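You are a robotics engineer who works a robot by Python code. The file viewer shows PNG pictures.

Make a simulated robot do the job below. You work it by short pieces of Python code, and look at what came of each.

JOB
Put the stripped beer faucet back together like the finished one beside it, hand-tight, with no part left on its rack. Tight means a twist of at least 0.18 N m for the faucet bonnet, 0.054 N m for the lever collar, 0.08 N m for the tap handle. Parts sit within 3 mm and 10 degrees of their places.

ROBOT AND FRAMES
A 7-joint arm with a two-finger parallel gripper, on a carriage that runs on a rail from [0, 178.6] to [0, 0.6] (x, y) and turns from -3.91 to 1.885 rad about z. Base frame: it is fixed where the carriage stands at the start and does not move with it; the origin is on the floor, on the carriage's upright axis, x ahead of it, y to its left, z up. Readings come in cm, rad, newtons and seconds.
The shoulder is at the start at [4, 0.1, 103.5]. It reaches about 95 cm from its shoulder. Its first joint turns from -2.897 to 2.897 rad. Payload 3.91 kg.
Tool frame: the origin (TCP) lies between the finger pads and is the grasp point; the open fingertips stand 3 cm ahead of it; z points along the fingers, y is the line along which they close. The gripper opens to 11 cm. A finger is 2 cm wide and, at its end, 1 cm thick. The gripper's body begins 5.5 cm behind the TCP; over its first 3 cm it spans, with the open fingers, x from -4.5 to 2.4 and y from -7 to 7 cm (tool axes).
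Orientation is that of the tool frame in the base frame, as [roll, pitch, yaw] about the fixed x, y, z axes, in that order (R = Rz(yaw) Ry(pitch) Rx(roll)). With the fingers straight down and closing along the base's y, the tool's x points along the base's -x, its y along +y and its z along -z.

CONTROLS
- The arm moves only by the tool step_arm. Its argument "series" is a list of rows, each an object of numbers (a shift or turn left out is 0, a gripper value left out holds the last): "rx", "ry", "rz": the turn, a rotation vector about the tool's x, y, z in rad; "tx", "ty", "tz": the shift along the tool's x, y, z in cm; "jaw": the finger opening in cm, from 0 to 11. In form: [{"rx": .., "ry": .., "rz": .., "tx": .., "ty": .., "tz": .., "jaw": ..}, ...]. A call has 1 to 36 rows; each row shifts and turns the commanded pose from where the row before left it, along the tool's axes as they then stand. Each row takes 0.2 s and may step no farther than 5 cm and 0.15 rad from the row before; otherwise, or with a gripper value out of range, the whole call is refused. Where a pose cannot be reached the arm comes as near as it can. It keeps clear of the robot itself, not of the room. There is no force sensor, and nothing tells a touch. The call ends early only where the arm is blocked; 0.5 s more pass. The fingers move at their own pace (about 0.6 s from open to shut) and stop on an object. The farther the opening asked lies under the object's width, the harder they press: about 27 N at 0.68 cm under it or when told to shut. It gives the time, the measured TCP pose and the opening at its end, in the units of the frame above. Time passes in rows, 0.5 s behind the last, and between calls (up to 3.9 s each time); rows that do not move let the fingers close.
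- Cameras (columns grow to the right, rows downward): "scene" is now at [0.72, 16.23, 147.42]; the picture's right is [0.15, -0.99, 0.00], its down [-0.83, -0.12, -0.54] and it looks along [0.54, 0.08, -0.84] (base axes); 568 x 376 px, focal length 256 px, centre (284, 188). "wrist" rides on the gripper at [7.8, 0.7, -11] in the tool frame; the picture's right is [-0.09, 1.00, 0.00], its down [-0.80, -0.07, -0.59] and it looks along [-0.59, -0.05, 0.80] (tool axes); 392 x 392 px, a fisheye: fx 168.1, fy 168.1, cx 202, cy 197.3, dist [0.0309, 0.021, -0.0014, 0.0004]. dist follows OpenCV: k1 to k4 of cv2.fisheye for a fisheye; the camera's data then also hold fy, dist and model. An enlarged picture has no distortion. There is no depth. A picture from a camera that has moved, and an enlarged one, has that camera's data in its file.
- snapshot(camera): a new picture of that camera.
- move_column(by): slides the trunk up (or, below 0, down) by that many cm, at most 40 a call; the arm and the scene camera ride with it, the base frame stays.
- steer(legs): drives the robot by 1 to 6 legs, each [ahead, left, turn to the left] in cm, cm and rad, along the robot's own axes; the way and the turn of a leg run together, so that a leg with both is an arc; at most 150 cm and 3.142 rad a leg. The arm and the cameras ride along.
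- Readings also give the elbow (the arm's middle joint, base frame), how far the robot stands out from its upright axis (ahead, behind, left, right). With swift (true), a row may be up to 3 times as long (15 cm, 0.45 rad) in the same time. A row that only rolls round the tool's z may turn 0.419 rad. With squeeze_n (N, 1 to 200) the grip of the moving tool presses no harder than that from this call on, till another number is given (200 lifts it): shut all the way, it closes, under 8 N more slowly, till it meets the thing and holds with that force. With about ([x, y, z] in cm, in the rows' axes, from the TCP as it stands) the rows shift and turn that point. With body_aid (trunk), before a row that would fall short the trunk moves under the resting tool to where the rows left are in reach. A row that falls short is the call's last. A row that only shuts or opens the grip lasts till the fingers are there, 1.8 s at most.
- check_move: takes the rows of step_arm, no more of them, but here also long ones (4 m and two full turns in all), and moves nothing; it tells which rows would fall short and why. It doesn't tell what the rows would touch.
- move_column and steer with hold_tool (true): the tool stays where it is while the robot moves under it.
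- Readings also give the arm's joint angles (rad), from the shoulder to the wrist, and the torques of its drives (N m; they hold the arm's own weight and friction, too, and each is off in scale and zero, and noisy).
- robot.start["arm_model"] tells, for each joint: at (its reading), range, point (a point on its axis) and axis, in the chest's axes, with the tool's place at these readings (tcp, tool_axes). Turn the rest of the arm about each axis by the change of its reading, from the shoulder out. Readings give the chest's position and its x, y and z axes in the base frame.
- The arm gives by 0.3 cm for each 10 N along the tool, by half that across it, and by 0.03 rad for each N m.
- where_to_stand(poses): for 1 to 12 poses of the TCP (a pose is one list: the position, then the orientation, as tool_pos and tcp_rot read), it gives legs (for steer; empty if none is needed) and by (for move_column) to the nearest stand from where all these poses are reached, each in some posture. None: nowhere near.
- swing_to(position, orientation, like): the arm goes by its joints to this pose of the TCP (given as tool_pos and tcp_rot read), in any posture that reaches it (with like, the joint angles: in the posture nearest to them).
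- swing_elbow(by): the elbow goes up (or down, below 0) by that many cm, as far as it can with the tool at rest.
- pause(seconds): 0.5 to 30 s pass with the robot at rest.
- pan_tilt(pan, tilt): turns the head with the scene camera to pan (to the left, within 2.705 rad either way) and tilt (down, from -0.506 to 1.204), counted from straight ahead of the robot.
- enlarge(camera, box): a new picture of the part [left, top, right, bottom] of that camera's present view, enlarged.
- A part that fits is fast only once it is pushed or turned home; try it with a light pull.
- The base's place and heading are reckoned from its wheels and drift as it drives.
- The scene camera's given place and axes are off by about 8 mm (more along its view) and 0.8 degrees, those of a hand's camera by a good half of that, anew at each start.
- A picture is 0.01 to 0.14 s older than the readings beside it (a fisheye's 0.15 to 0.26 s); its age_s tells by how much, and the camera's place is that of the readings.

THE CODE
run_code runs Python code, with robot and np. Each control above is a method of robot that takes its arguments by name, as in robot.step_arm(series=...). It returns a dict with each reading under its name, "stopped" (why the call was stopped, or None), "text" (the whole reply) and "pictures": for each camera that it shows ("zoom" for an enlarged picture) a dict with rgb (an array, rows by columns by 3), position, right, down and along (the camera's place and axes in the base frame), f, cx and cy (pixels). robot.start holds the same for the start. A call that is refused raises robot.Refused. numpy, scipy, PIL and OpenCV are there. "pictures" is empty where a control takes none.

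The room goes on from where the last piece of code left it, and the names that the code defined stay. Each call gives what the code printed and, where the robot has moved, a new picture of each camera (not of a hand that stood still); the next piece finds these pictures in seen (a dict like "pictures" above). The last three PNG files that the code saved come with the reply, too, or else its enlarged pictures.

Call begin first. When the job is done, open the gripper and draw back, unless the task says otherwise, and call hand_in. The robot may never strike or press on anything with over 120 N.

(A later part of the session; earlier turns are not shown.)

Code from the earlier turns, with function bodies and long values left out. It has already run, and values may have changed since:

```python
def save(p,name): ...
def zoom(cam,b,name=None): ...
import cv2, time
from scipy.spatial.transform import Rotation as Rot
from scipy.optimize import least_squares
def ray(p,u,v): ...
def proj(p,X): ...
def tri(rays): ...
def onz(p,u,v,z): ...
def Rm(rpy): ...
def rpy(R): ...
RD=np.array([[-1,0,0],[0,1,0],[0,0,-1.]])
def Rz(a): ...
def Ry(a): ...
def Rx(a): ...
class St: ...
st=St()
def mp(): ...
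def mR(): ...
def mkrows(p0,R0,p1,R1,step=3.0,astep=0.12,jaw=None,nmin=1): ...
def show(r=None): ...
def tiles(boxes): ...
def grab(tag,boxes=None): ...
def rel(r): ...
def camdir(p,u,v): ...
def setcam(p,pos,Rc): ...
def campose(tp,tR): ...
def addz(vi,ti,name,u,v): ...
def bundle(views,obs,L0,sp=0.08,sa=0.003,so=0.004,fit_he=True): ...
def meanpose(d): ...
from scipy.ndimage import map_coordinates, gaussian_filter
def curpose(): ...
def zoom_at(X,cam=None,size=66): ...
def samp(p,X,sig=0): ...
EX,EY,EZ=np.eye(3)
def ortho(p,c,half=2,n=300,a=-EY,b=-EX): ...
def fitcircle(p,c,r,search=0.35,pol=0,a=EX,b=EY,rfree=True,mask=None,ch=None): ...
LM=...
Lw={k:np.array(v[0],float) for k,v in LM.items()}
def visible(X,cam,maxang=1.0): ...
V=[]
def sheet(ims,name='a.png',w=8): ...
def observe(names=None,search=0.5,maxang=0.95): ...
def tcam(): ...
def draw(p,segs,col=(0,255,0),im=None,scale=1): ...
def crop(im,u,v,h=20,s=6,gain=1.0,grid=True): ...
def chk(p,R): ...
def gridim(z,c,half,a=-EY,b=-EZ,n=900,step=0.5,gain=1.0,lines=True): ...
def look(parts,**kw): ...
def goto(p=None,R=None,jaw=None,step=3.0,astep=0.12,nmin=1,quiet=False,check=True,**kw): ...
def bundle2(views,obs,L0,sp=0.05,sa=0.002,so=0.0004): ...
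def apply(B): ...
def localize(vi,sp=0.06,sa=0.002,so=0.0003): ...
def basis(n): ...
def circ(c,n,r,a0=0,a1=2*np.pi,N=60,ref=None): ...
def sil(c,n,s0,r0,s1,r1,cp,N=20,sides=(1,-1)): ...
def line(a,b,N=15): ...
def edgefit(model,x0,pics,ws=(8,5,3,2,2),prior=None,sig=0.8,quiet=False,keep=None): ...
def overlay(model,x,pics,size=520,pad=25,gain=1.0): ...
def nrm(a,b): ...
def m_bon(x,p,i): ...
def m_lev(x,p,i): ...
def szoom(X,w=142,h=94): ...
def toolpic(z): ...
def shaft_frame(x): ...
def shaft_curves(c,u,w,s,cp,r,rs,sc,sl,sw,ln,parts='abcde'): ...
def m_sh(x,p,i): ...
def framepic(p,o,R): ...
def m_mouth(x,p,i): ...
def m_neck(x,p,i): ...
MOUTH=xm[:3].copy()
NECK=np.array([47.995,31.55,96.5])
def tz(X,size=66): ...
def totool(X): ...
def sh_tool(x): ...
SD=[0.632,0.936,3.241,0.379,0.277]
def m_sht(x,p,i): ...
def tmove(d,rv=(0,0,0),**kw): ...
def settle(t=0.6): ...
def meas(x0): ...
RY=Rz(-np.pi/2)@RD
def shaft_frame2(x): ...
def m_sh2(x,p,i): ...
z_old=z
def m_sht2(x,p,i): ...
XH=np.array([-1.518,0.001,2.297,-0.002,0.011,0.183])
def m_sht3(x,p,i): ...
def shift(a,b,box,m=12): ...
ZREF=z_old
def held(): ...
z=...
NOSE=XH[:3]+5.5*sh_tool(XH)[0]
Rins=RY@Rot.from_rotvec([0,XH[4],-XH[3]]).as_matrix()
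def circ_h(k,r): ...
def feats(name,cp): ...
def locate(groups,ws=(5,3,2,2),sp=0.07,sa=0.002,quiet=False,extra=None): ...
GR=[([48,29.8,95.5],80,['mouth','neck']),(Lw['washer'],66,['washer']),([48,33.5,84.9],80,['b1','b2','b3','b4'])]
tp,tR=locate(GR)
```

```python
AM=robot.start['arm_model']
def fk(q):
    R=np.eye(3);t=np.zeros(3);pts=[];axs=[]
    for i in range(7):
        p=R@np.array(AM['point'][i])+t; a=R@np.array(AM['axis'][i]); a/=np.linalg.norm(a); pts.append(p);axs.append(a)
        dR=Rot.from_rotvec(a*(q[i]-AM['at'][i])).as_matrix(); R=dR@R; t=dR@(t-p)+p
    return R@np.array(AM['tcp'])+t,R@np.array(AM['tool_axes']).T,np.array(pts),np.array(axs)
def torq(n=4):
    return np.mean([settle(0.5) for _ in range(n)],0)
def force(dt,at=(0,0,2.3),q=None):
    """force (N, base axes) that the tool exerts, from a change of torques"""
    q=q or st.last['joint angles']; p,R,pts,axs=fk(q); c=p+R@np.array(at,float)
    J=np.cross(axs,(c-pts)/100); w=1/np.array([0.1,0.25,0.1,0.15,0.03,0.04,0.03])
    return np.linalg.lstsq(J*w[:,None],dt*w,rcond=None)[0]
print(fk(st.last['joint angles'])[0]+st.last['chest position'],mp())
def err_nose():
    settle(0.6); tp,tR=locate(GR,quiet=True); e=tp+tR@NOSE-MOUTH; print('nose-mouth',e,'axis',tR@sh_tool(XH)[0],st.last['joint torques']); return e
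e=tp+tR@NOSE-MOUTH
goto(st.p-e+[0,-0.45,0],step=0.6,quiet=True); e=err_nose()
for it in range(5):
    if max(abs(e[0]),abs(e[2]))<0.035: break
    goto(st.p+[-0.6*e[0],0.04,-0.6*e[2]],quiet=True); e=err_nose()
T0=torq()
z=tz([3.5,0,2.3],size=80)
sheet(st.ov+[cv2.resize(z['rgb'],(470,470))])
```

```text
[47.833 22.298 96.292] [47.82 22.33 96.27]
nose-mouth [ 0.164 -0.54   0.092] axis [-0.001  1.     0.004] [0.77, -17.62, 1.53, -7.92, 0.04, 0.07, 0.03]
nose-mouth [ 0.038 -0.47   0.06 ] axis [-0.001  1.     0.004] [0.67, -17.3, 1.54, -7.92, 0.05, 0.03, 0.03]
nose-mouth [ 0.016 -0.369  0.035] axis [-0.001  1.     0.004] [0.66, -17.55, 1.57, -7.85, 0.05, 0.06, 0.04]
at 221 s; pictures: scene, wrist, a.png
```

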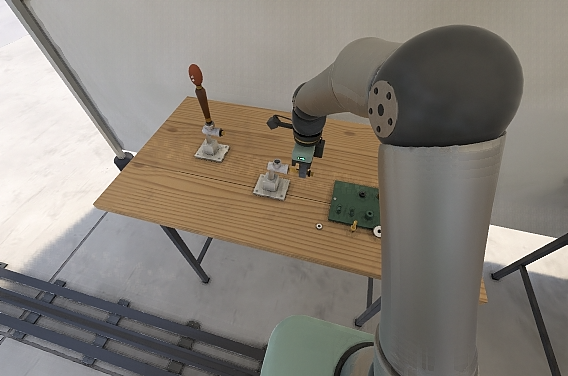

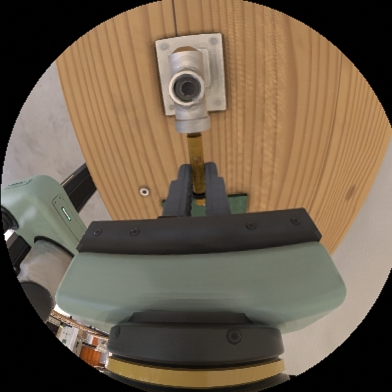

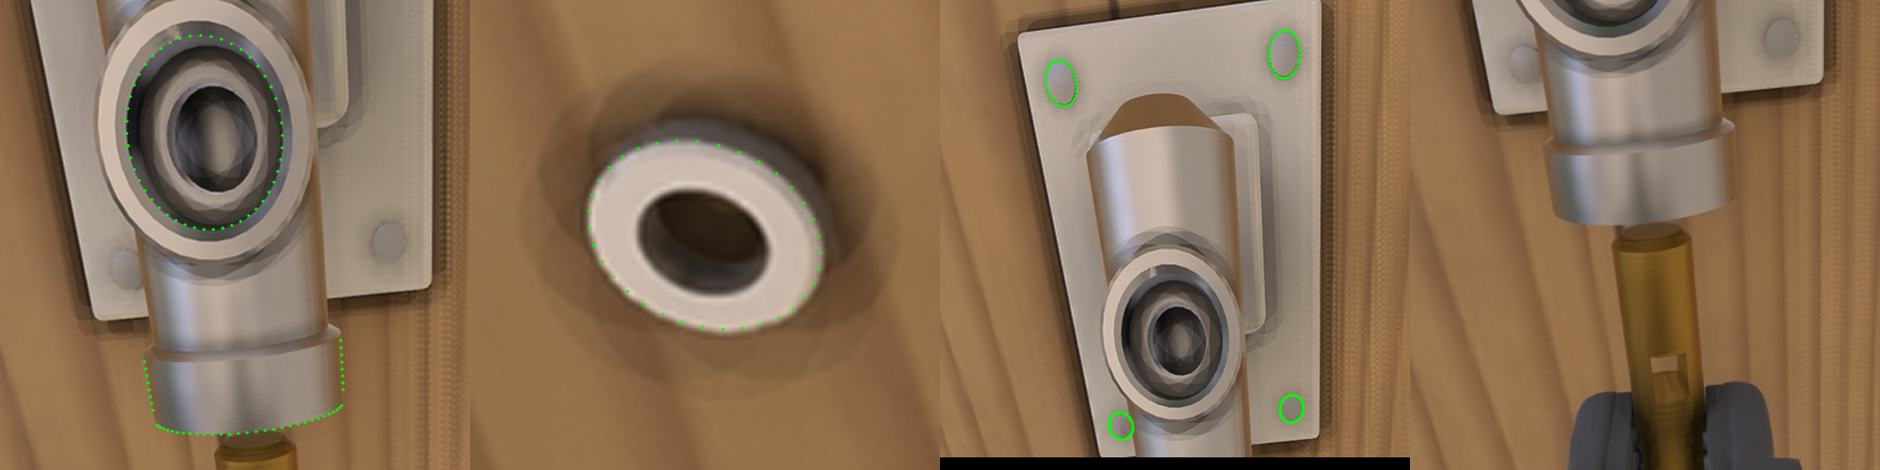

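```python
def seal_shift():
    z=tz([0.8,0,2.35],size=90); return shift(ZREF,z,(185,300,230,350)),z
for d in (0.25,0.2,0.2,0.2):
    goto(st.p+[0,d,0],step=0.1,quiet=True); e=err_nose(); F=force(torq(2)-T0,at=NOSE); s_,z=seal_shift(); print('   F',F,'shift',s_)
    if np.linalg.norm(F)>6 or abs(s_[:2]).max()>2: break
sheet(st.ov[:1]+[cv2.resize(z['rgb'],(470,470))])
```

```text
nose-mouth [ 0.076 -0.149 -0.001] axis [-0.001  1.     0.004] [0.64, -17.56, 1.53, -7.85, 0.07, 0.05, 0.02]
   F [ 0.025  0.083 -0.006] shift [-0.139 -0.037  0.958]
nose-mouth [ 0.143  0.078 -0.034] axis [-0.001  1.     0.004] [0.65, -17.65, 1.57, -7.89, 0.05, 0.06, 0.03]
   F [-0.018 -0.003  0.13 ] shift [-0.079 -0.057  0.953]
nose-mouth [ 0.106  0.142 -0.003] axis [-0.003  1.     0.002] [-0.25, -17.76, 2.29, -9.36, 0.38, -0.68, 0.09]
   F [2.105 2.964 0.028] shift [-0.146 -0.085  0.945]
nose-mouth [ 0.043  0.283 -0.092] axis [ 0.     1.    -0.009] [-1.19, -18.52, 3.19, -9.32, 0.67, -0.36, 0.02]
   F [0.073 3.716 1.771] shift [-0.052 -0.056  0.954]
at 230 s; pictures: scene, wrist, a.png
```

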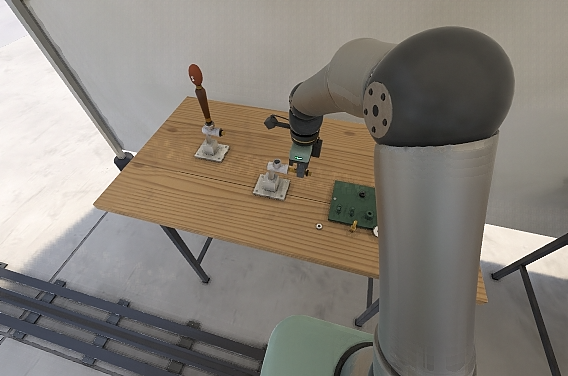

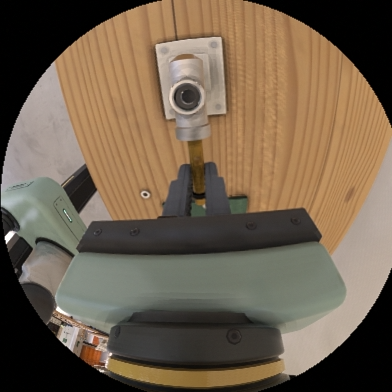

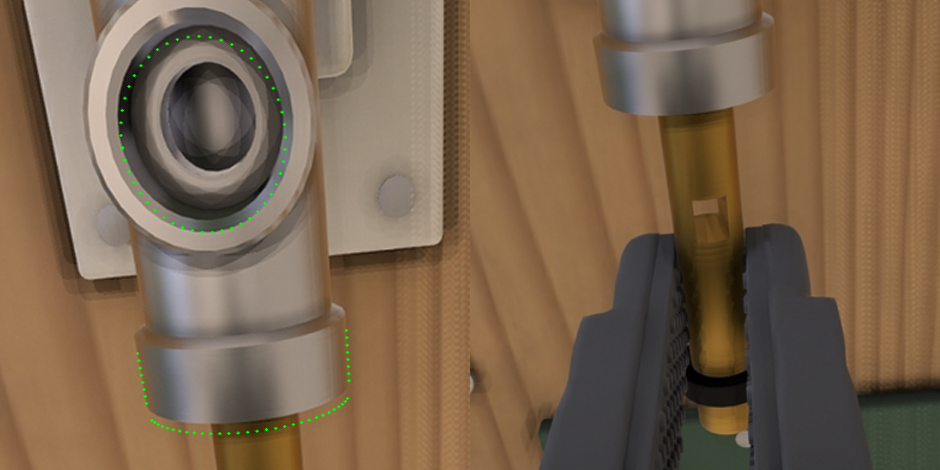

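```python
def curpose(): return mp(), mR()
tp,tR=locate(GR,ws=(10,6,4,3,2,2)); print('nose-mouth',tp+tR@NOSE-MOUTH,'axis',tR@sh_tool(XH)[0], force(torq(2)-T0,at=NOSE))
print('fk',fk(st.last['joint angles'])[0]+st.last['chest position'],'read',mp(),'cmd',st.p)
sheet(st.ov)
for i,d in enumerate(V):
    if 'tp' in d:
        p,R,_,_=fk(d['q']); p=p+[0,0,103.55]
        print(i,d['tp']-p,Rot.from_matrix(d['tR']@R.T).as_rotvec()*1000,' read',d['tp']-d['p'])
print(st.last['text'])
```

```text
true [48.027 24.545 96.341] true-cmd [ 0.038 -0.323 -0.037] [-1.197 -3.92  -0.853] corr [ 0.007 -0.035  0.021] [ 4.817  1.669 -1.003]
nose-mouth [ 0.042  0.199 -0.047] axis [ 0.001  1.    -0.001] [0.035 0.139 3.082]
fk [48.03  24.724 96.442] read [48.05 24.82 96.33] cmd [47.989 24.868 96.377]
0 [0.009 0.003 0.034] [-3.207 -2.089 -0.524]  read [-0.001 -0.102  0.033]
1 [ 0.011  0.144 -0.01 ] [-0.111  0.627  1.423]  read [ 0.041 -0.058  0.088]
2 [0.017 0.038 0.013] [ 0.954 -0.735 -1.234]  read [ 0.037 -0.057  0.019]
3 [-0.047  0.21   0.053] [-0.691 -2.958  1.238]  read [ 0.027 -0.054  0.102]
4 [-0.008  0.147  0.014] [ 1.901 -1.575  0.289]  read [-0.011  0.069  0.039]
5 [-0.007  0.1    0.034] [ 0.105  0.078 -1.034]  read [0.052 0.023 0.099]
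6 [-0.006  0.146  0.011] [ 1.023 -0.538  0.451]  read [-0.081  0.043  0.015]
7 [-0.018  0.095 -0.119] [-0.269  2.16  -0.053]  read [0.061 0.006 0.034]
8 [-0.019  0.099 -0.034] [ 1.439 -0.847  1.393]  read [0.012 0.011 0.009]
9 [-0.066  0.063 -0.139] [-0.612 -0.076 -0.192]  read [-0.    -0.185  0.042]
10 [-0.007 -0.019 -0.041] [-0.388 -0.998 -1.37 ]  read [ 0.018 -0.073  0.137]
11 [-0.077  0.045 -0.007] [ 1.004 -3.057 -0.905]  read [-0.053 -0.083  0.041]
12 [ 0.107 -0.009  0.066] [-1.158  0.591 -2.165]  read [0.065 0.033 0.056]
13 [-0.017  0.213 -0.011] [-0.135  2.267 -1.392]  read [-0.035 -0.002  0.013]
14 [-0.05   0.048  0.052] [ 4.498 -2.028 -0.733]  read [-0.067 -0.01   0.003]
15 [-0.063  0.146  0.002] [ 0.667 -1.86   0.359]  read [-0.072 -0.055  0.008]
16 [ 0.025  0.12  -0.022] [0.07  1.129 0.224]  read [-0.114 -0.005  0.082]
18 [0.044 0.133 0.027] [ 1.722 -0.494 -0.327]  read [0.009 0.055 0.023]
19 [0.015 0.213 0.075] [ 0.952 -0.541 -0.913]  read [-0.107 -0.025 -0.094]
20 [-0.029  0.102 -0.008] [-1.217 -1.5    0.665]  read [-0.014 -0.066  0.058]
21 [-0.031  0.168  0.075] [-0.354 -2.574  2.25 ]  read [-0.026  0.069  0.019]
22 [-0.027  0.108  0.027] [ 1.01  -1.884 -0.651]  read [ 0.014 -0.11  -0.011]
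23 [-0.044  0.111  0.008] [ 4.509 -2.987 -0.455]  read [-0.054 -0.121  0.095]
24 [-0.019  0.076 -0.028] [ 3.082  1.435 -1.073]  read [ 0.206  0.019 -0.023]
25 [-0.     0.197  0.06 ] [-1.16  -0.205 -0.262]  read [-0.163 -0.082 -0.085]
26 [-0.04   0.057 -0.147] [-1.499  3.278 -0.201]  read [0.069 0.018 0.006]
t: 231.2
tool_pos: [48.05, 24.82, 96.33]
tcp_rot: [3.135, -0.009, 1.569]
finger_gap: 1.15
joint angles: [-0.564, 0.443, -0.072, 1.799, 0.045, 0.89, 2.046]
joint torques: [0.75, -19.05, 1.4, -8.95, 0.09, -0.03, 0.03]
elbow: [20.93, 10.29, 136.11]
trunk travel left (down, up): [-48.0, 11.0]
robot x, y, heading: [-0.01, -0.0, 0.004]
stands out: [53.6, 20.9, 199.4, 20.9]
chest position: [-0.04, 0.14, 103.62]
chest axes: [[1.0, 0.0, -0.0001], [0.0, 1.0, -0.0001], [0.0001, 0.0001, 1.0]]
head pan, tilt: [0.25, 0.901]
at 231 s; pictures: scene, wrist, a.png
```

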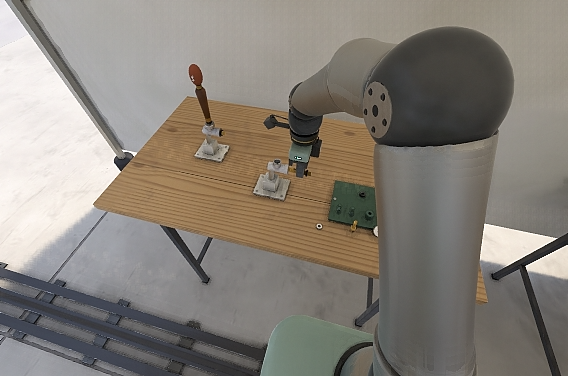

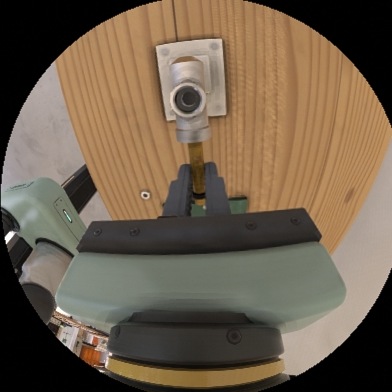

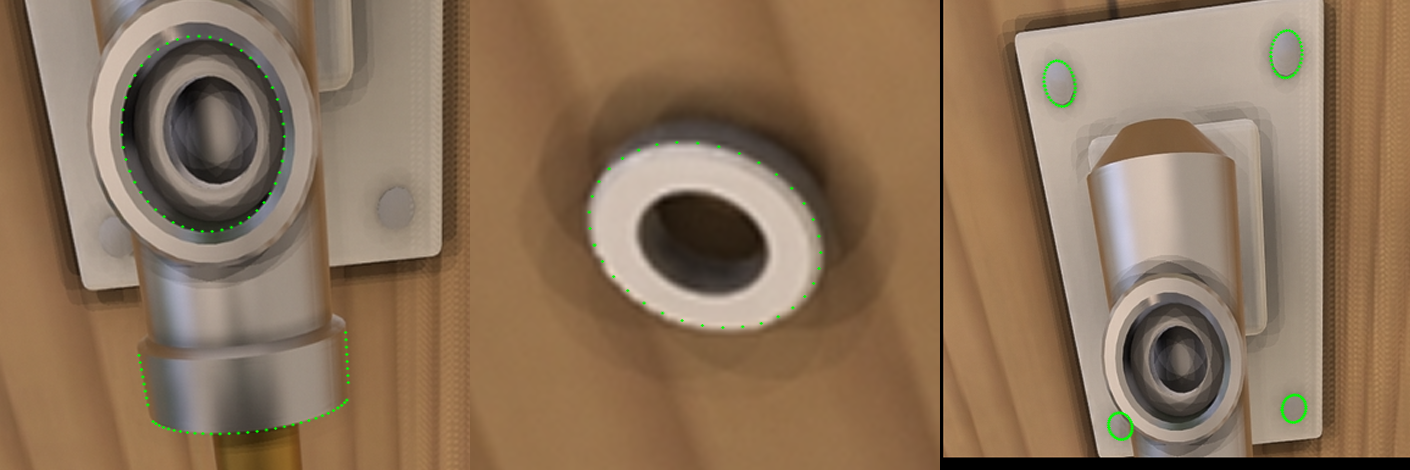

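```python
def fkp(): return fk(st.last['joint angles'])[0]+np.array([-0.02,0.11,103.55])
# gravity model from stored free poses is not to hand, so use a local one: mass moments fitted below
F=force(torq(2)-T0,at=NOSE)
for it in range(12):
    depth=(fkp()+mR()@NOSE-MOUTH)[1]
    print('depth %.2f'%depth,'F',F,'cmd-fk',st.p-fkp(),st.last['finger_gap'])
    if depth>2.55 or np.linalg.norm(F)>12: break
    goto(st.p+[-0.015*F[0],min(0.3,2.7-depth),-0.02*F[2]],step=0.15,quiet=True); F=force(torq(2)-T0,at=NOSE-[1,0,0])
s_,z=seal_shift(); print(s_)
save(z,'a.png'); save(szoom([48,27,94],w=95,h=63),'b.png')
```

```text
depth 0.35 F [ 0.216 -0.377  3.06 ] cmd-fk [-0.061  0.174  0.005] 1.15
depth 0.74 F [ 2.253  0.107 -0.189] cmd-fk [-0.113  0.091  0.086] 1.15
depth 1.04 F [1.848 0.505 0.059] cmd-fk [-0.122  0.088  0.14 ] 1.15
depth 1.38 F [-0.292 -0.189 -0.01 ] cmd-fk [-0.026  0.046  0.148] 1.15
depth 1.71 F [ 0.432 -0.213  0.52 ] cmd-fk [-0.072  0.019 -0.014] 1.15
depth 2.00 F [-0.078 -0.063  0.581] cmd-fk [-0.059  0.032  0.056] 1.15
depth 2.23 F [-0.078 -0.067  0.632] cmd-fk [-0.031  0.104  0.045] 1.15
depth 2.47 F [1.571 0.261 1.245] cmd-fk [-0.097  0.158  0.023] 1.15
depth 2.88 F [-0.463  0.049 -0.646] cmd-fk [-0.035 -0.016  0.058] 1.15
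[ 0.192 -0.093  0.953]
at 247 s; pictures: scene, wrist, a.png, b.png
```

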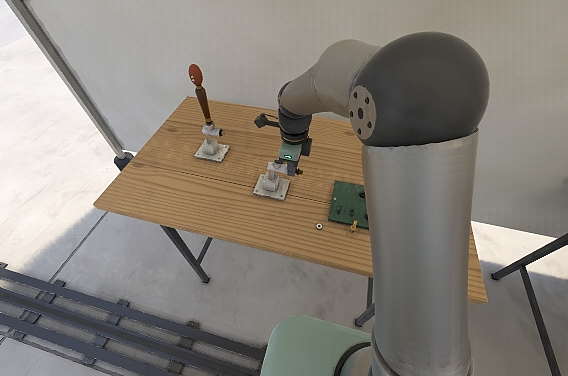

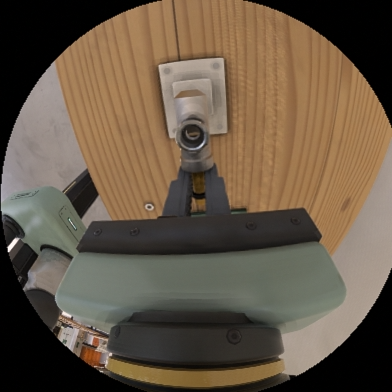

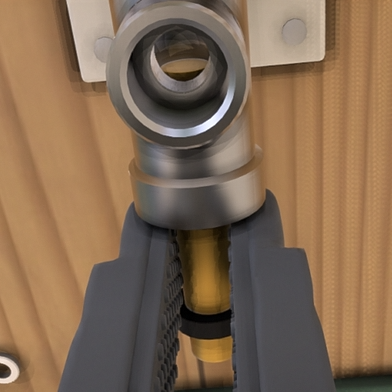

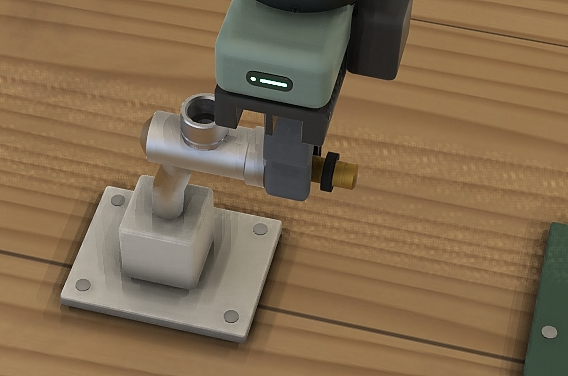

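```python
def path(poses,jaw=None,check=True,**kw):
    rows=[];p,R=st.p,st.R
    for p1,R1 in poses: rows+=mkrows(p,R,p1,R1,4.5,0.41 if abs(Rot.from_matrix(R.T@R1).as_rotvec()[:2]).max()<1e-6 and np.linalg.norm(p1-p)<1e-6 else 0.145,jaw); p,R=p1,R1
    for i in range(0,len(rows),36):
        if check:
            t=robot.check_move(series=rows[i:i+36])['text']
            if not t.startswith('every row is in reach'): raise RuntimeError(t)
        r=robot.step_arm(series=rows[i:i+36],**kw); st.last=r
        if r['stopped']: raise RuntimeError('STOPPED '+r['text'])
    st.p,st.R=p,R
    if np.linalg.norm(mp()-p)>0.7: raise RuntimeError('OFF '+r['text'])
    return r
def arc(c,axis,ang,da=0.06,adv=np.zeros(3),**kw):
    n=int(np.ceil(abs(ang)/da)); ps=[]
    for i in range(1,n+1):
        dR=Rot.from_rotvec(np.array(axis,float)*ang*i/n).as_matrix(); ps.append((c+dR@(st.p-c)+np.array(adv)*i/n,dR@st.R))
    return path(ps,**kw)
def axerr():
    """held point of the shaft against the bore's axis, by the joint angles"""
    p,R,_,_=fk(st.last['joint angles']); e=p+np.array([-0.02,0.11,103.55])+R@np.array([0,0,2.3])-MOUTH
    return e
goto(st.p+[0,-0.15,0],quiet=True); settle(); print(axerr(),force(torq(2)-T0))
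CC=st.p+st.R@np.array([0,0,2.3]); print(CC)
arc(CC,EY,0.5); settle(); print(axerr(),seal_shift()[0],st.last['joint torques'])
goto(jaw=2.6,nmin=4,quiet=True); settle(); print(axerr(),st.last['joint torques']); s_,z=seal_shift(); print(s_)
save(z,'a.png'); save(szoom([48,27,94],w=95,h=63),'b.png')
```

```text
[ 0.017 -1.248 -0.096] [0.029 0.176 0.238]
[47.901 27.076 93.959]
[-0.054 -1.371 -0.105] [-0.171 -0.093  0.931] [1.33, -22.31, 1.45, -8.3, 0.12, 0.18, 0.09]
[ 0.055 -1.417 -0.066] [0.73, -21.56, 2.04, -7.75, 0.23, 0.59, 0.04]
[ 4.624 -2.817  0.92 ]
at 254 s; pictures: scene, wrist, a.png, b.png
```

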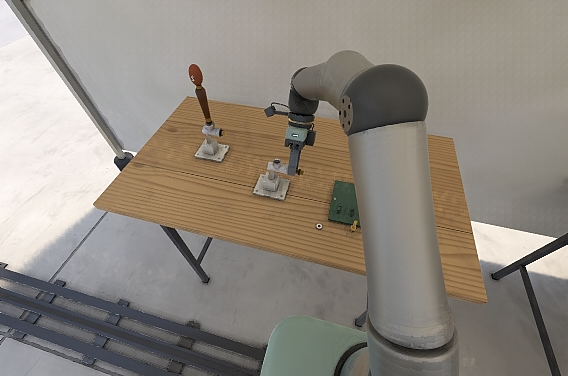

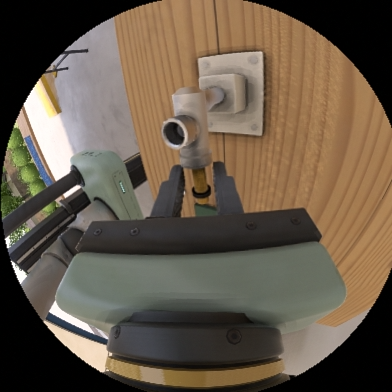

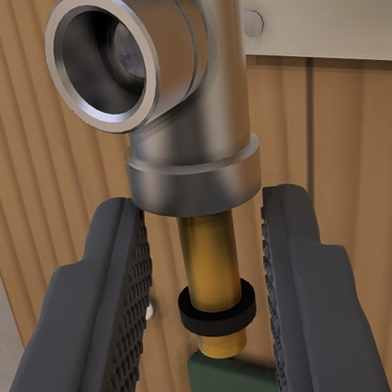

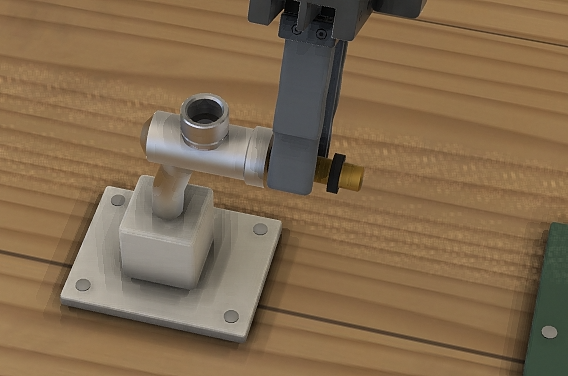

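```python
tmove([0.1,0,0.5],quiet=True); CC=np.array([47.95,27.1,94.0])
print(st.p+st.R@np.array([0,0,1.8]))
def seal_fit(x0,show=False):
    z=tz([0.8,0,2.0],size=90)
    def m(x,p,i):
        c=x[:3]; u=np.array([1,0,-0.02]); cp=p['position']
        return sil(c,u,0.5,SD[0],2.0,SD[0],cp,N=14)+[circ(c,u,SD[1],-1.2,1.2,16,ref=cp),circ(c-0.5*u,u,SD[1],-1.2,1.2,16,ref=cp)]
    x=edgefit(m,x0,[z],ws=(10,6,4,3,2,2),prior=[0.3,0.3,0.03],quiet=True)
    return x,overlay(m,x,[z],size=470,pad=60)[0]
ims=[]
for a in (1.25,1.21):
    arc(CC,EY,-a,da=0.1); settle()
    x,im=seal_fit([-1.5,0,1.8]); ims.append(im); print(x,st.last['joint angles'])
    if abs(x[1])>0.05:
        tmove([0,0.7*x[1],0],quiet=True); settle(); x,im=seal_fit(x); print(x)
    T1=torq(2)
    goto(jaw=1.7,nmin=3,quiet=True); goto(jaw=0,quiet=True); print('gap',st.last['finger_gap'],force(torq(2)-T1))
    C2=st.p+st.R@np.array([0,0,1.8])
    arc(C2,EY,a,adv=[CC[0]-C2[0],0,CC[2]-C2[2]]); settle(); print(st.last['joint torques'],st.last['finger_gap'])
    goto(jaw=2.6,nmin=4,quiet=True); settle(); print(st.last['joint torques'])
    x,im=seal_fit([-1.5,0,1.8]); ims.append(im); print(x)
sheet(ims)
```

```text
[47.902 27.176 93.96 ]
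[-2.143 -0.1    2.422] [-1.62, 0.581, -1.042, 2.215, -0.618, 0.031, 2.99]
[-2.15  -0.101  2.422]
gap 1.14 [0.032 0.019 0.083]
[1.3, -23.53, 1.16, -9.58, 0.41, 0.32, 0.04] 1.14
[0.69, -21.62, 1.63, -7.67, 0.24, 0.59, 0.01]
[-2.034  0.009  2.525]
[-2.137 -0.173  2.278] [-1.555, 0.529, -0.972, 2.192, -0.428, 0.091, 2.759]
[-2.233 -0.155  2.28 ]
gap 1.16 [ 0.211 -0.059  0.679]
[2.19, -22.24, -0.32, -8.94, -0.03, -0.1, 0.14] 1.16
[0.65, -21.51, 0.88, -7.64, 0.21, 0.59, 0.02]
[-2.092 -0.108  2.51 ]
at 285 s; pictures: scene, wrist, a.png
```

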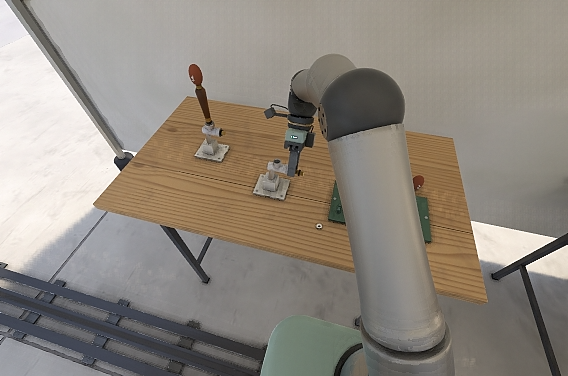

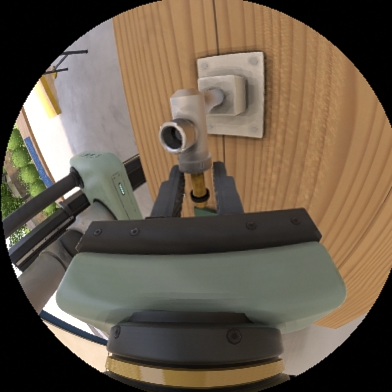

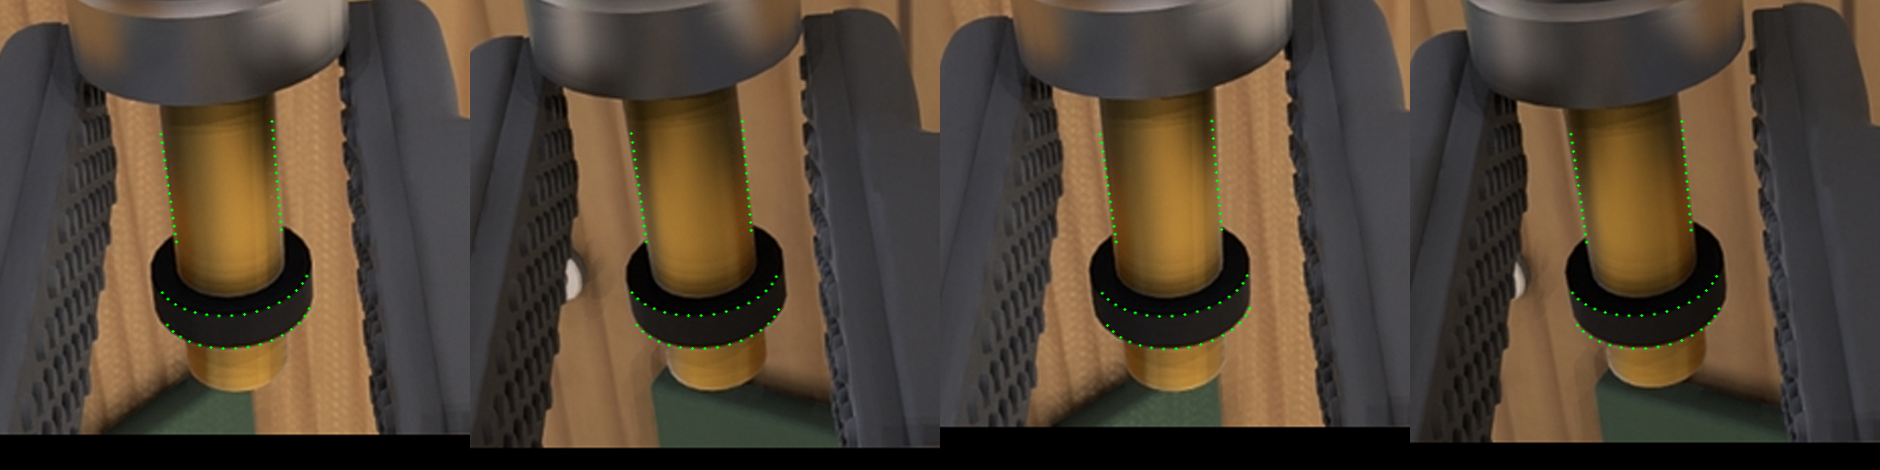

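```python
def edgefit(model,x0,pics,ws=(8,5,3,2,2),prior=None,sig=0.8,quiet=False,keep=None,xp=None):
    x=np.array(x0,float); x0=x.copy() if xp is None else np.array(xp,float)
    ims=[gaussian_filter(np.sqrt(p['rgb'].astype(float)*255),(sig,sig,0)) for p in pics]
    for w in ws:
        data=[]
        for i,p in enumerate(pics):
            E=[];Nn=[];Wt=[]
            for cv_ in model(x,p,i):
                uv=proj(p,cv_); t=np.gradient(uv,axis=0); t/=np.linalg.norm(t,axis=1)[:,None]+1e-12; n=np.stack([t[:,1],-t[:,0]],1)
                s=np.arange(-w-0.5,w+0.51,0.125); q=uv[:,None]+s[None,:,None]*n[:,None]
                pr=sum(np.stack([map_coordinates(ims[i][...,c],[q[...,1]+o*t[:,1:2]-0.5,q[...,0]+o*t[:,0:1]-0.5],order=1,mode='nearest') for c in range(3)],-1) for o in (-1,0,1))/3
                g=np.linalg.norm(pr[:,8:]-pr[:,:-8],axis=-1); ss=s[4:-4]
                k=(g*np.exp(-0.5*(ss/(1.2*w))**2)).argmax(1)
                win=np.abs(ss[None]-ss[k][:,None])<=1.0; gm_=(g*win).max(1); gw=np.clip(g-0.7*gm_[:,None],0,None)*win; sk=(gw*ss).sum(1)/(gw.sum(1)+1e-9)
                H,Wd=ims[i].shape[:2]; ins=(uv[:,0]>2)&(uv[:,0]<Wd-2)&(uv[:,1]>2)&(uv[:,1]<H-2)
                if keep is not None: ins&=keep(uv,i)
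                E.append(uv+sk[:,None]*n);Nn.append(n);Wt.append(np.clip(gm_/10,0,1)*ins*(abs(sk)<w-0.1))
            data.append((np.vstack(E),np.vstack(Nn),np.concatenate(Wt)))
        f=max(0.5,w/4)
        def raw(x): return np.concatenate([((proj(p,np.vstack(model(x,p,i)))-data[i][0])*data[i][1]).sum(1) for i,p in enumerate(pics)])
        Wt=np.concatenate([d_[2] for d_ in data])
        def res(x):
            r=raw(x); r=np.sign(r)*f*np.sqrt(np.log1p((r/f)**2))*Wt/(f*2.5)   # edge errors are correlated: count them as 2.5 times worse
            return r if prior is None else np.concatenate([r,(x-x0)/np.array(prior)])
        so=least_squares(res,x,x_scale='jac',max_nfev=30); x=so.x
    r=raw(x)[Wt>0]
    try: sd=np.sqrt(np.diag(np.linalg.inv(so.jac.T@so.jac)))
    except Exception: sd=None
    edgefit.inl=float(((abs(raw(x))<0.8)&(Wt>0.3)).mean()); edgefit.sd=sd
    if not quiet: print('x',x,'\n sd',sd,'med',np.median(abs(r)).round(3),'inl',round(edgefit.inl,2))
    return x
FKO=np.array([-0.02,0.11,103.55])
def curpose():
    p,R,_,_=fk(st.last['joint angles']); dR=Rot.from_matrix(mR()@R.T).as_rotvec()
    return 0.6*(p+FKO)+0.4*mp(), Rot.from_rotvec(0.4*dR).as_matrix()@R
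def locate(groups,ws=(8,5,3,2,2),sp=0.06,sa=0.002,quiet=False):
    tp0,tR0=curpose(); cam=campose(tp0,tR0)
    pics=[zoom_at(np.array(g[0],float),cam,g[1]) for g in groups]
    def model(x,p,i):
        tp=tp0+x[:3]; tR=Rot.from_rotvec(x[3:]).as_matrix()@tR0; cp=campose(tp,tR)[0]
        return [((c-tp)@tR)@tR0.T+tp0 for nm in groups[i][2] for c in (nm(cp) if callable(nm) else feats(nm,cp))]
    x=edgefit(model,np.zeros(6),pics,ws=ws,prior=np.array([sp]*3+[sa]*3),quiet=True)
    tp=tp0+x[:3]; tR=Rot.from_rotvec(x[3:]).as_matrix()@tR0
    st.tp=tp; st.tR=tR; st.ov=overlay(model,x,pics,size=470); st.pics=[setcam(p,*campose(tp,tR)) for p in pics]; st.inl=edgefit.inl
    if not quiet: print('true',tp,'true-cmd',tp-st.p,Rot.from_matrix(tR@st.R.T).as_rotvec()*1000,'corr',x[:3],x[3:]*1000,'inl %.2f'%st.inl)
    return tp,tR
goto(jaw=3.4,nmin=3,quiet=True)
arc(CC,EY,-0.5,da=0.1)
goto([47.97,23.95,96.0],RY,step=1); settle()
GR=[([48,29.8,95.5],80,['mouth']),(Lw['washer'],66,['washer']),([48,33.5,84.9],80,['b1','b2','b3','b4'])]
tp,tR=locate(GR); ims=st.ov[:1]
def m_shw(x,p,i):
    c=x[:3]; u=np.array([0,1,x[3]]); u/=np.linalg.norm(u); cp=p['position']
    return sil(c,u,0.6,SD[0],2.0,SD[0],cp,N=14)+sil(c,u,-1.3,SD[0],-1.0,SD[0],cp,N=4)+[circ(c,u,SD[1],np.pi-0.7,np.pi-1.5,8,ref=cp),circ(c,u,SD[1],np.pi+0.7,np.pi+1.5,8,ref=cp),circ(c-0.5*u,u,SD[1],-1.2,1.2,16,ref=cp),circ(c,u,SD[0],-1.2,1.2,16,ref=cp)]
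z=zoom_at([48,25.6,94],campose(tp,tR))
xw=edgefit(m_shw,[48,25.6,93.95,0.03],[z],prior=[0.05,0.3,0.03,0.01])
print('seal face in tool',(xw[:3]-tp)@tR)
sheet(ims+overlay(m_shw,xw,[z],size=470,pad=60))
```

```text
t 288.7 pos [48.11, 23.87, 95.84] err [ 0.14 -0.08 -0.16] aerr [-0.    -0.007 -0.006] gap 3.43 q [-0.728, 0.457, -0.293, 1.813, 0.161, 0.888, 1.941] stop None
true [48.048 23.848 95.851] true-cmd [ 0.078 -0.102 -0.149] [ 1.341 -6.446 -7.753] corr [-0.028 -0.06  -0.053] [ 1.518  0.691 -0.818] inl 0.77
x [47.9   25.463 93.948  0.032] 
 sd [0.006 0.015 0.028 0.008] med 0.723 inl 0.49
seal face in tool [ 1.611 -0.173  1.905]
at 289 s; pictures: scene, wrist, a.png
```

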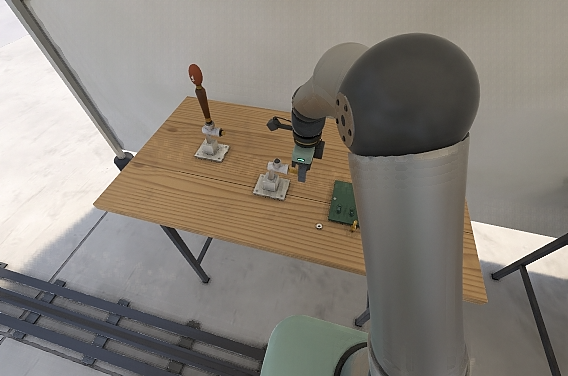

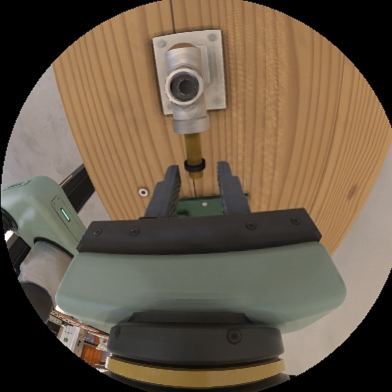

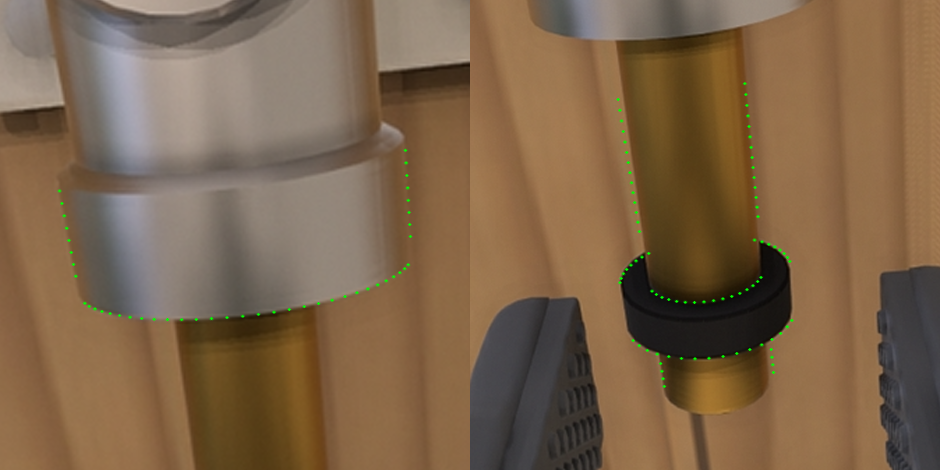

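```python
goto(st.p+[-0.13,-0.02,0],Rot.from_rotvec([0,0.005,0.006]).as_matrix()@st.R,jaw=2.4,nmin=3,quiet=True); settle()
tp,tR=locate(GR); z=zoom_at([48,25.6,94],campose(tp,tR))
xw=edgefit(m_shw,xw,[z],ws=(4,3,2),prior=[0.05,0.3,0.01,0.003],quiet=True); so_=(xw[:3]-tp)@tR; print('seal face in tool',so_)
assert 1.55<so_[0]<1.8 and abs(so_[1])<0.15
T0=torq(3)
goto(jaw=1.7,nmin=3,quiet=True); goto(jaw=0,quiet=True); print('gap',st.last['finger_gap'],force(torq(2)-T0))
so_[1]=0; ut=tR.T@np.array([0,1,0.03]); ut[1]=0; ut/=np.linalg.norm(ut)
Rn=Rot.from_rotvec(np.cross(tR@ut,EY)).as_matrix()
pn_=np.array([MOUTH[0],xw[1],MOUTH[2]-0.02])-Rn@tR@so_
print('move',pn_-tp,Rot.from_matrix(Rn).as_rotvec())
goto(st.p+pn_-tp,Rn@st.R,step=0.05,quiet=True)
F=force(torq(2)-T0,at=so_+[3,0,0])
for it in range(14):
    tp,tR=curpose(); gap=(MOUTH-(tp+tR@so_))[1]
    print('gap %.2f'%gap,'F',F,st.last['finger_gap'])
    if gap<0.5 or np.linalg.norm(F)>12: break
    goto(st.p+[-0.015*F[0],min(0.35,gap-0.4),-0.02*F[2]],step=0.15,quiet=True); F=force(torq(2)-T0,at=so_+[gap,0,0])
z=zoom_at([48,31.3,95]); z2=zoom_at([48,28.3,94.5])
sheet([cv2.resize(a['rgb'],(784,784),interpolation=cv2.INTER_CUBIC) for a in (z,z2)])
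```

```text
true [47.917 23.831 95.928] true-cmd [ 0.077 -0.099 -0.072] [-0.827 -2.481 -7.815] corr [-0.043 -0.017 -0.072] [ 2.618  0.277 -0.731] inl 0.66
seal face in tool [ 1.634 -0.017  1.98 ]
gap 1.11 [-0.621  0.046  0.083]
move [0.084 0.06  0.15 ] [-0.03   0.     0.002]
gap 2.82 F [-0.361 -0.051 -0.31 ] 1.11
gap 2.76 F [ 0.88   6.392 -0.944] 1.11
gap 2.70 F [ 1.464 12.004 -0.085] 1.11
at 300 s; pictures: scene, wrist, a.png
```

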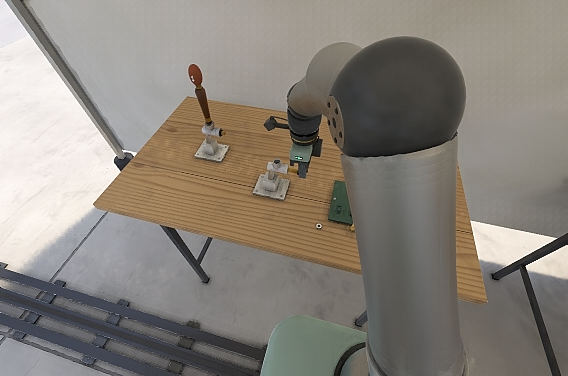

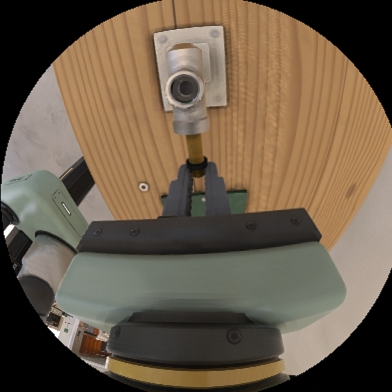

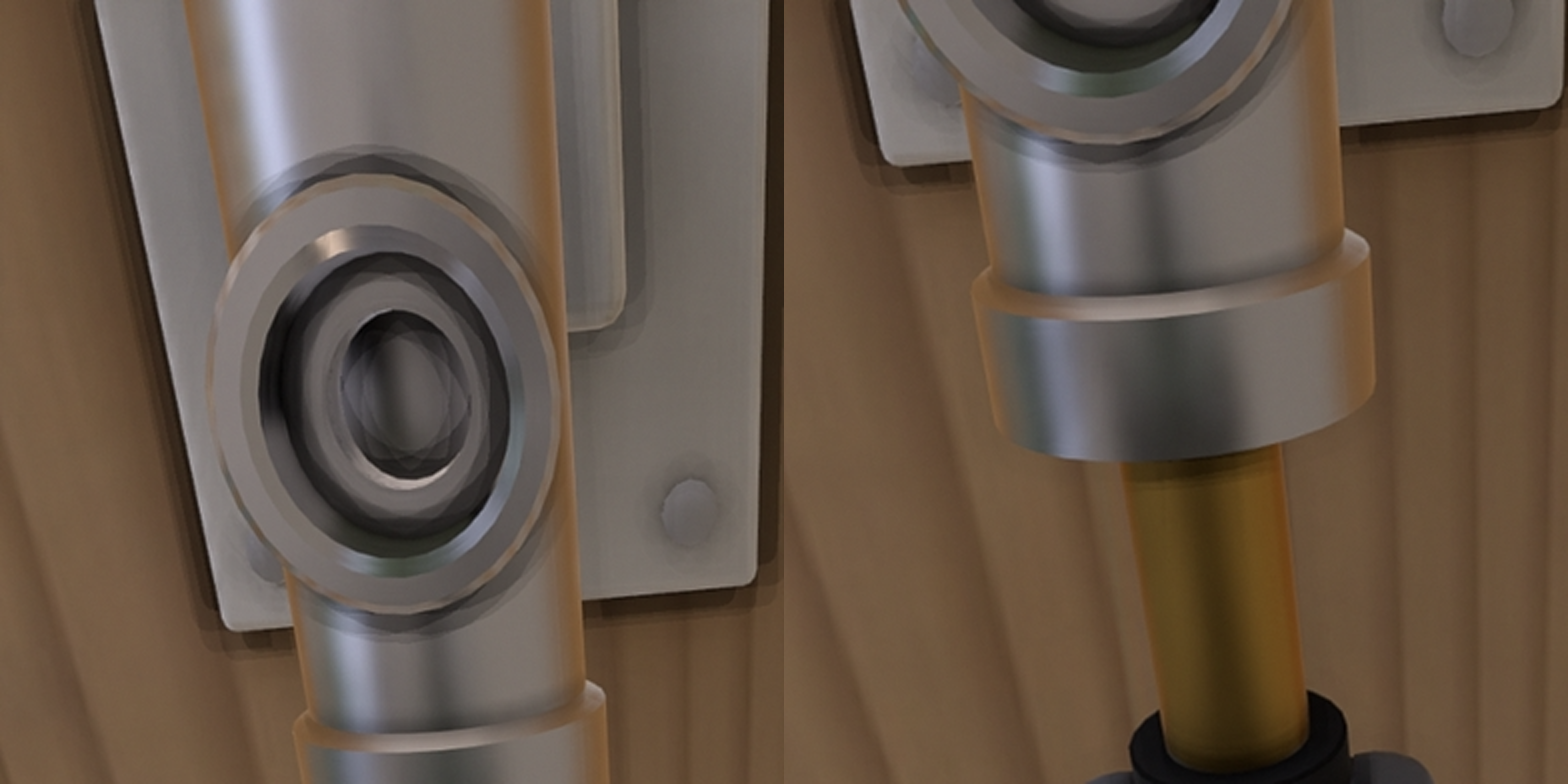

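```python
goto(st.p+[0.02,-0.85,0.02],step=0.15,quiet=True)
def rep(tag=''):
    F=force(torq(2)-T0,at=so_+[3.5,0,0]); tp,tR=curpose(); s_=tp+tR@so_-MOUTH; u=tR@ut
    print(tag,'seal',s_,'axis',u,'F',F,st.last['finger_gap']); return F,s_
rep()
for dz in (0.05,0.05,0.05,-0.05,-0.05,-0.05,-0.05,-0.05):
    goto(st.p+[0,0,dz],quiet=True); rep(dz)
z=zoom_at([48,27,94.5],size=80); save(z,'a.png'); save(szoom([48,27,94],w=95,h=63),'b.png')
```

```text
seal [ 0.097 -3.013  0.084] axis [-0.005  1.    -0.003] F [ 0.557 -0.182  0.698] 1.11
0.05 seal [ 0.122 -2.984  0.138] axis [-0.006  1.    -0.004] F [0.382 0.078 1.416] 1.11
0.05 seal [ 0.122 -2.984  0.138] axis [-0.006  1.    -0.004] F [0.291 0.071 1.51 ] 1.11
0.05 seal [ 0.043 -2.861  0.167] axis [-0.005  1.    -0.005] F [-0.027  0.046  1.453] 1.11
-0.05 seal [-0.012 -2.927  0.126] axis [-0.005  1.    -0.005] F [-0.084 -0.131  0.544] 1.11
-0.05 seal [-0.012 -2.927  0.126] axis [-0.005  1.    -0.005] F [-0.082 -0.138  0.836] 1.11
-0.05 seal [-0.018 -3.078  0.079] axis [-0.004  1.    -0.003] F [ 0.007 -0.309  0.008] 1.11
-0.05 seal [-0.062 -3.031  0.076] axis [-0.005  1.    -0.001] F [-0.117  0.066 -0.95 ] 1.11
-0.05 seal [-0.023 -3.01  -0.076] axis [-0.005  1.    -0.001] F [-0.07   0.081 -1.085] 1.11
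at 314 s; pictures: scene, wrist, a.png, b.png
```

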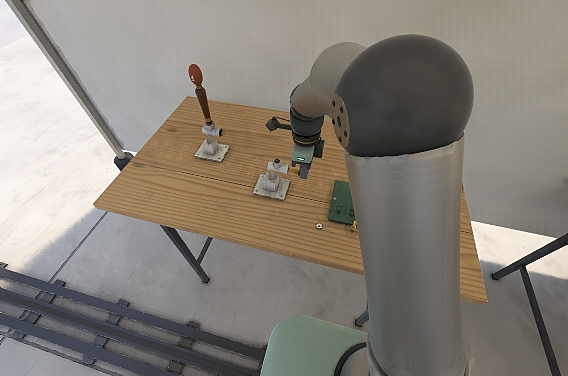

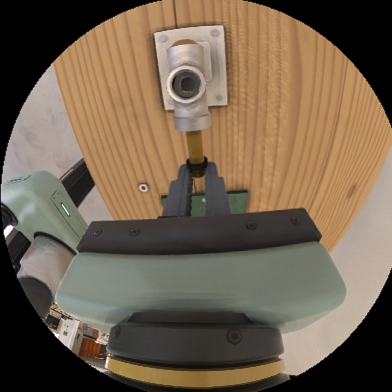

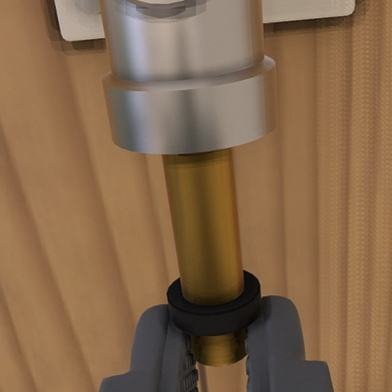

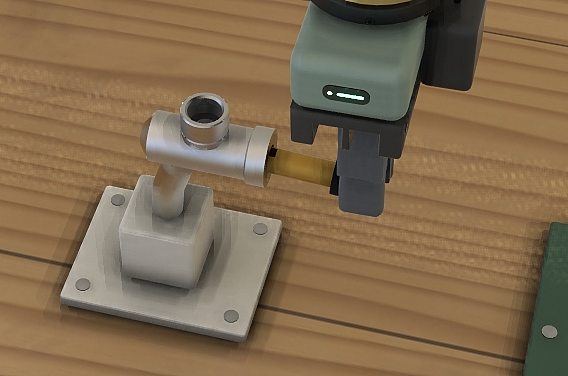

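```python
goto(st.p+[0,0,0.14],quiet=True); F,s_=rep()
for it in range(5):
    goto(st.p+[-0.015*F[0],0.15,-0.03*(F[2]-0.7)],step=0.15,quiet=True); F,s_=rep(it)
    if F[1]>4: break
z=zoom_at([48,27,94.5],size=80); save(z,'a.png')
```

```text
seal [ 0.027 -3.     0.007] axis [-0.005  1.    -0.004] F [ 0.579 -0.011  1.228] 1.11
0 seal [ 0.007 -2.827  0.04 ] axis [-0.004  1.    -0.005] F [-0.102 -0.059  1.562] 1.11
1 seal [ 0.004 -2.694 -0.004] axis [-0.005  1.    -0.004] F [-0.045 -0.246  0.312] 1.11
2 seal [-0.015 -2.588  0.036] axis [-0.005  1.    -0.004] F [-0.063  0.078  0.04 ] 1.11
3 seal [ 0.04  -2.446  0.096] axis [-0.004  1.    -0.003] F [-0.542  0.112  0.29 ] 1.11
4 seal [ 0.009 -2.344  0.108] axis [-0.005  1.    -0.003] F [-0.136  0.31   0.214] 1.11
at 324 s; pictures: scene, wrist, a.png
```

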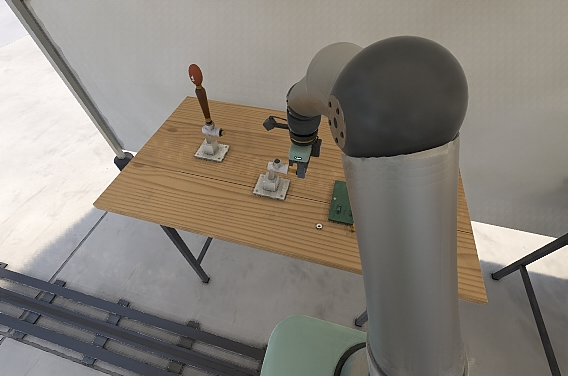

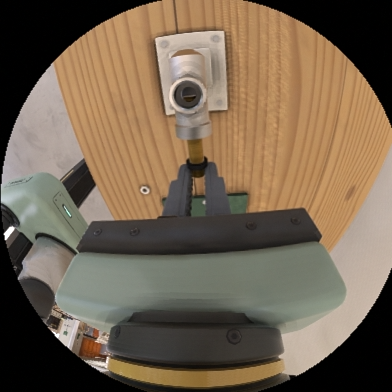

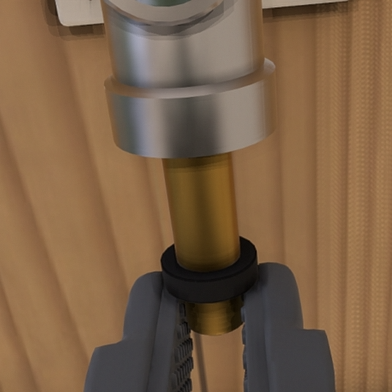

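```python
for it in range(12):
    gap=-s_[1]
    if gap<0.4 or F[1]>4: break
    goto(st.p+[-0.015*F[0],min(0.25,gap-0.3),np.clip(-0.02*(F[2]-0.5),-0.05,0.05)],step=0.15,quiet=True); F,s_=rep(it)
z=zoom_at([48,31.3,95]); z2=zoom_at([48,28.3,94.5])
sheet([cv2.resize(a['rgb'],(784,784),interpolation=cv2.INTER_CUBIC) for a in (z,z2)])
```

```text
0 seal [-0.015 -2.188  0.108] axis [-0.005  1.    -0.003] F [-0.117  0.174  0.197] 1.11
1 seal [ 0.021 -1.88   0.136] axis [-0.006  1.    -0.002] F [-0.127 -0.455  0.459] 1.11
2 seal [ 0.155 -1.564  0.064] axis [-0.006  1.    -0.003] F [1.637 0.011 0.624] 1.11
3 seal [ 0.09  -1.44   0.088] axis [-0.004  1.    -0.007] F [ 0.134  4.354 -1.574] 1.11
at 330 s; pictures: scene, wrist, a.png
```

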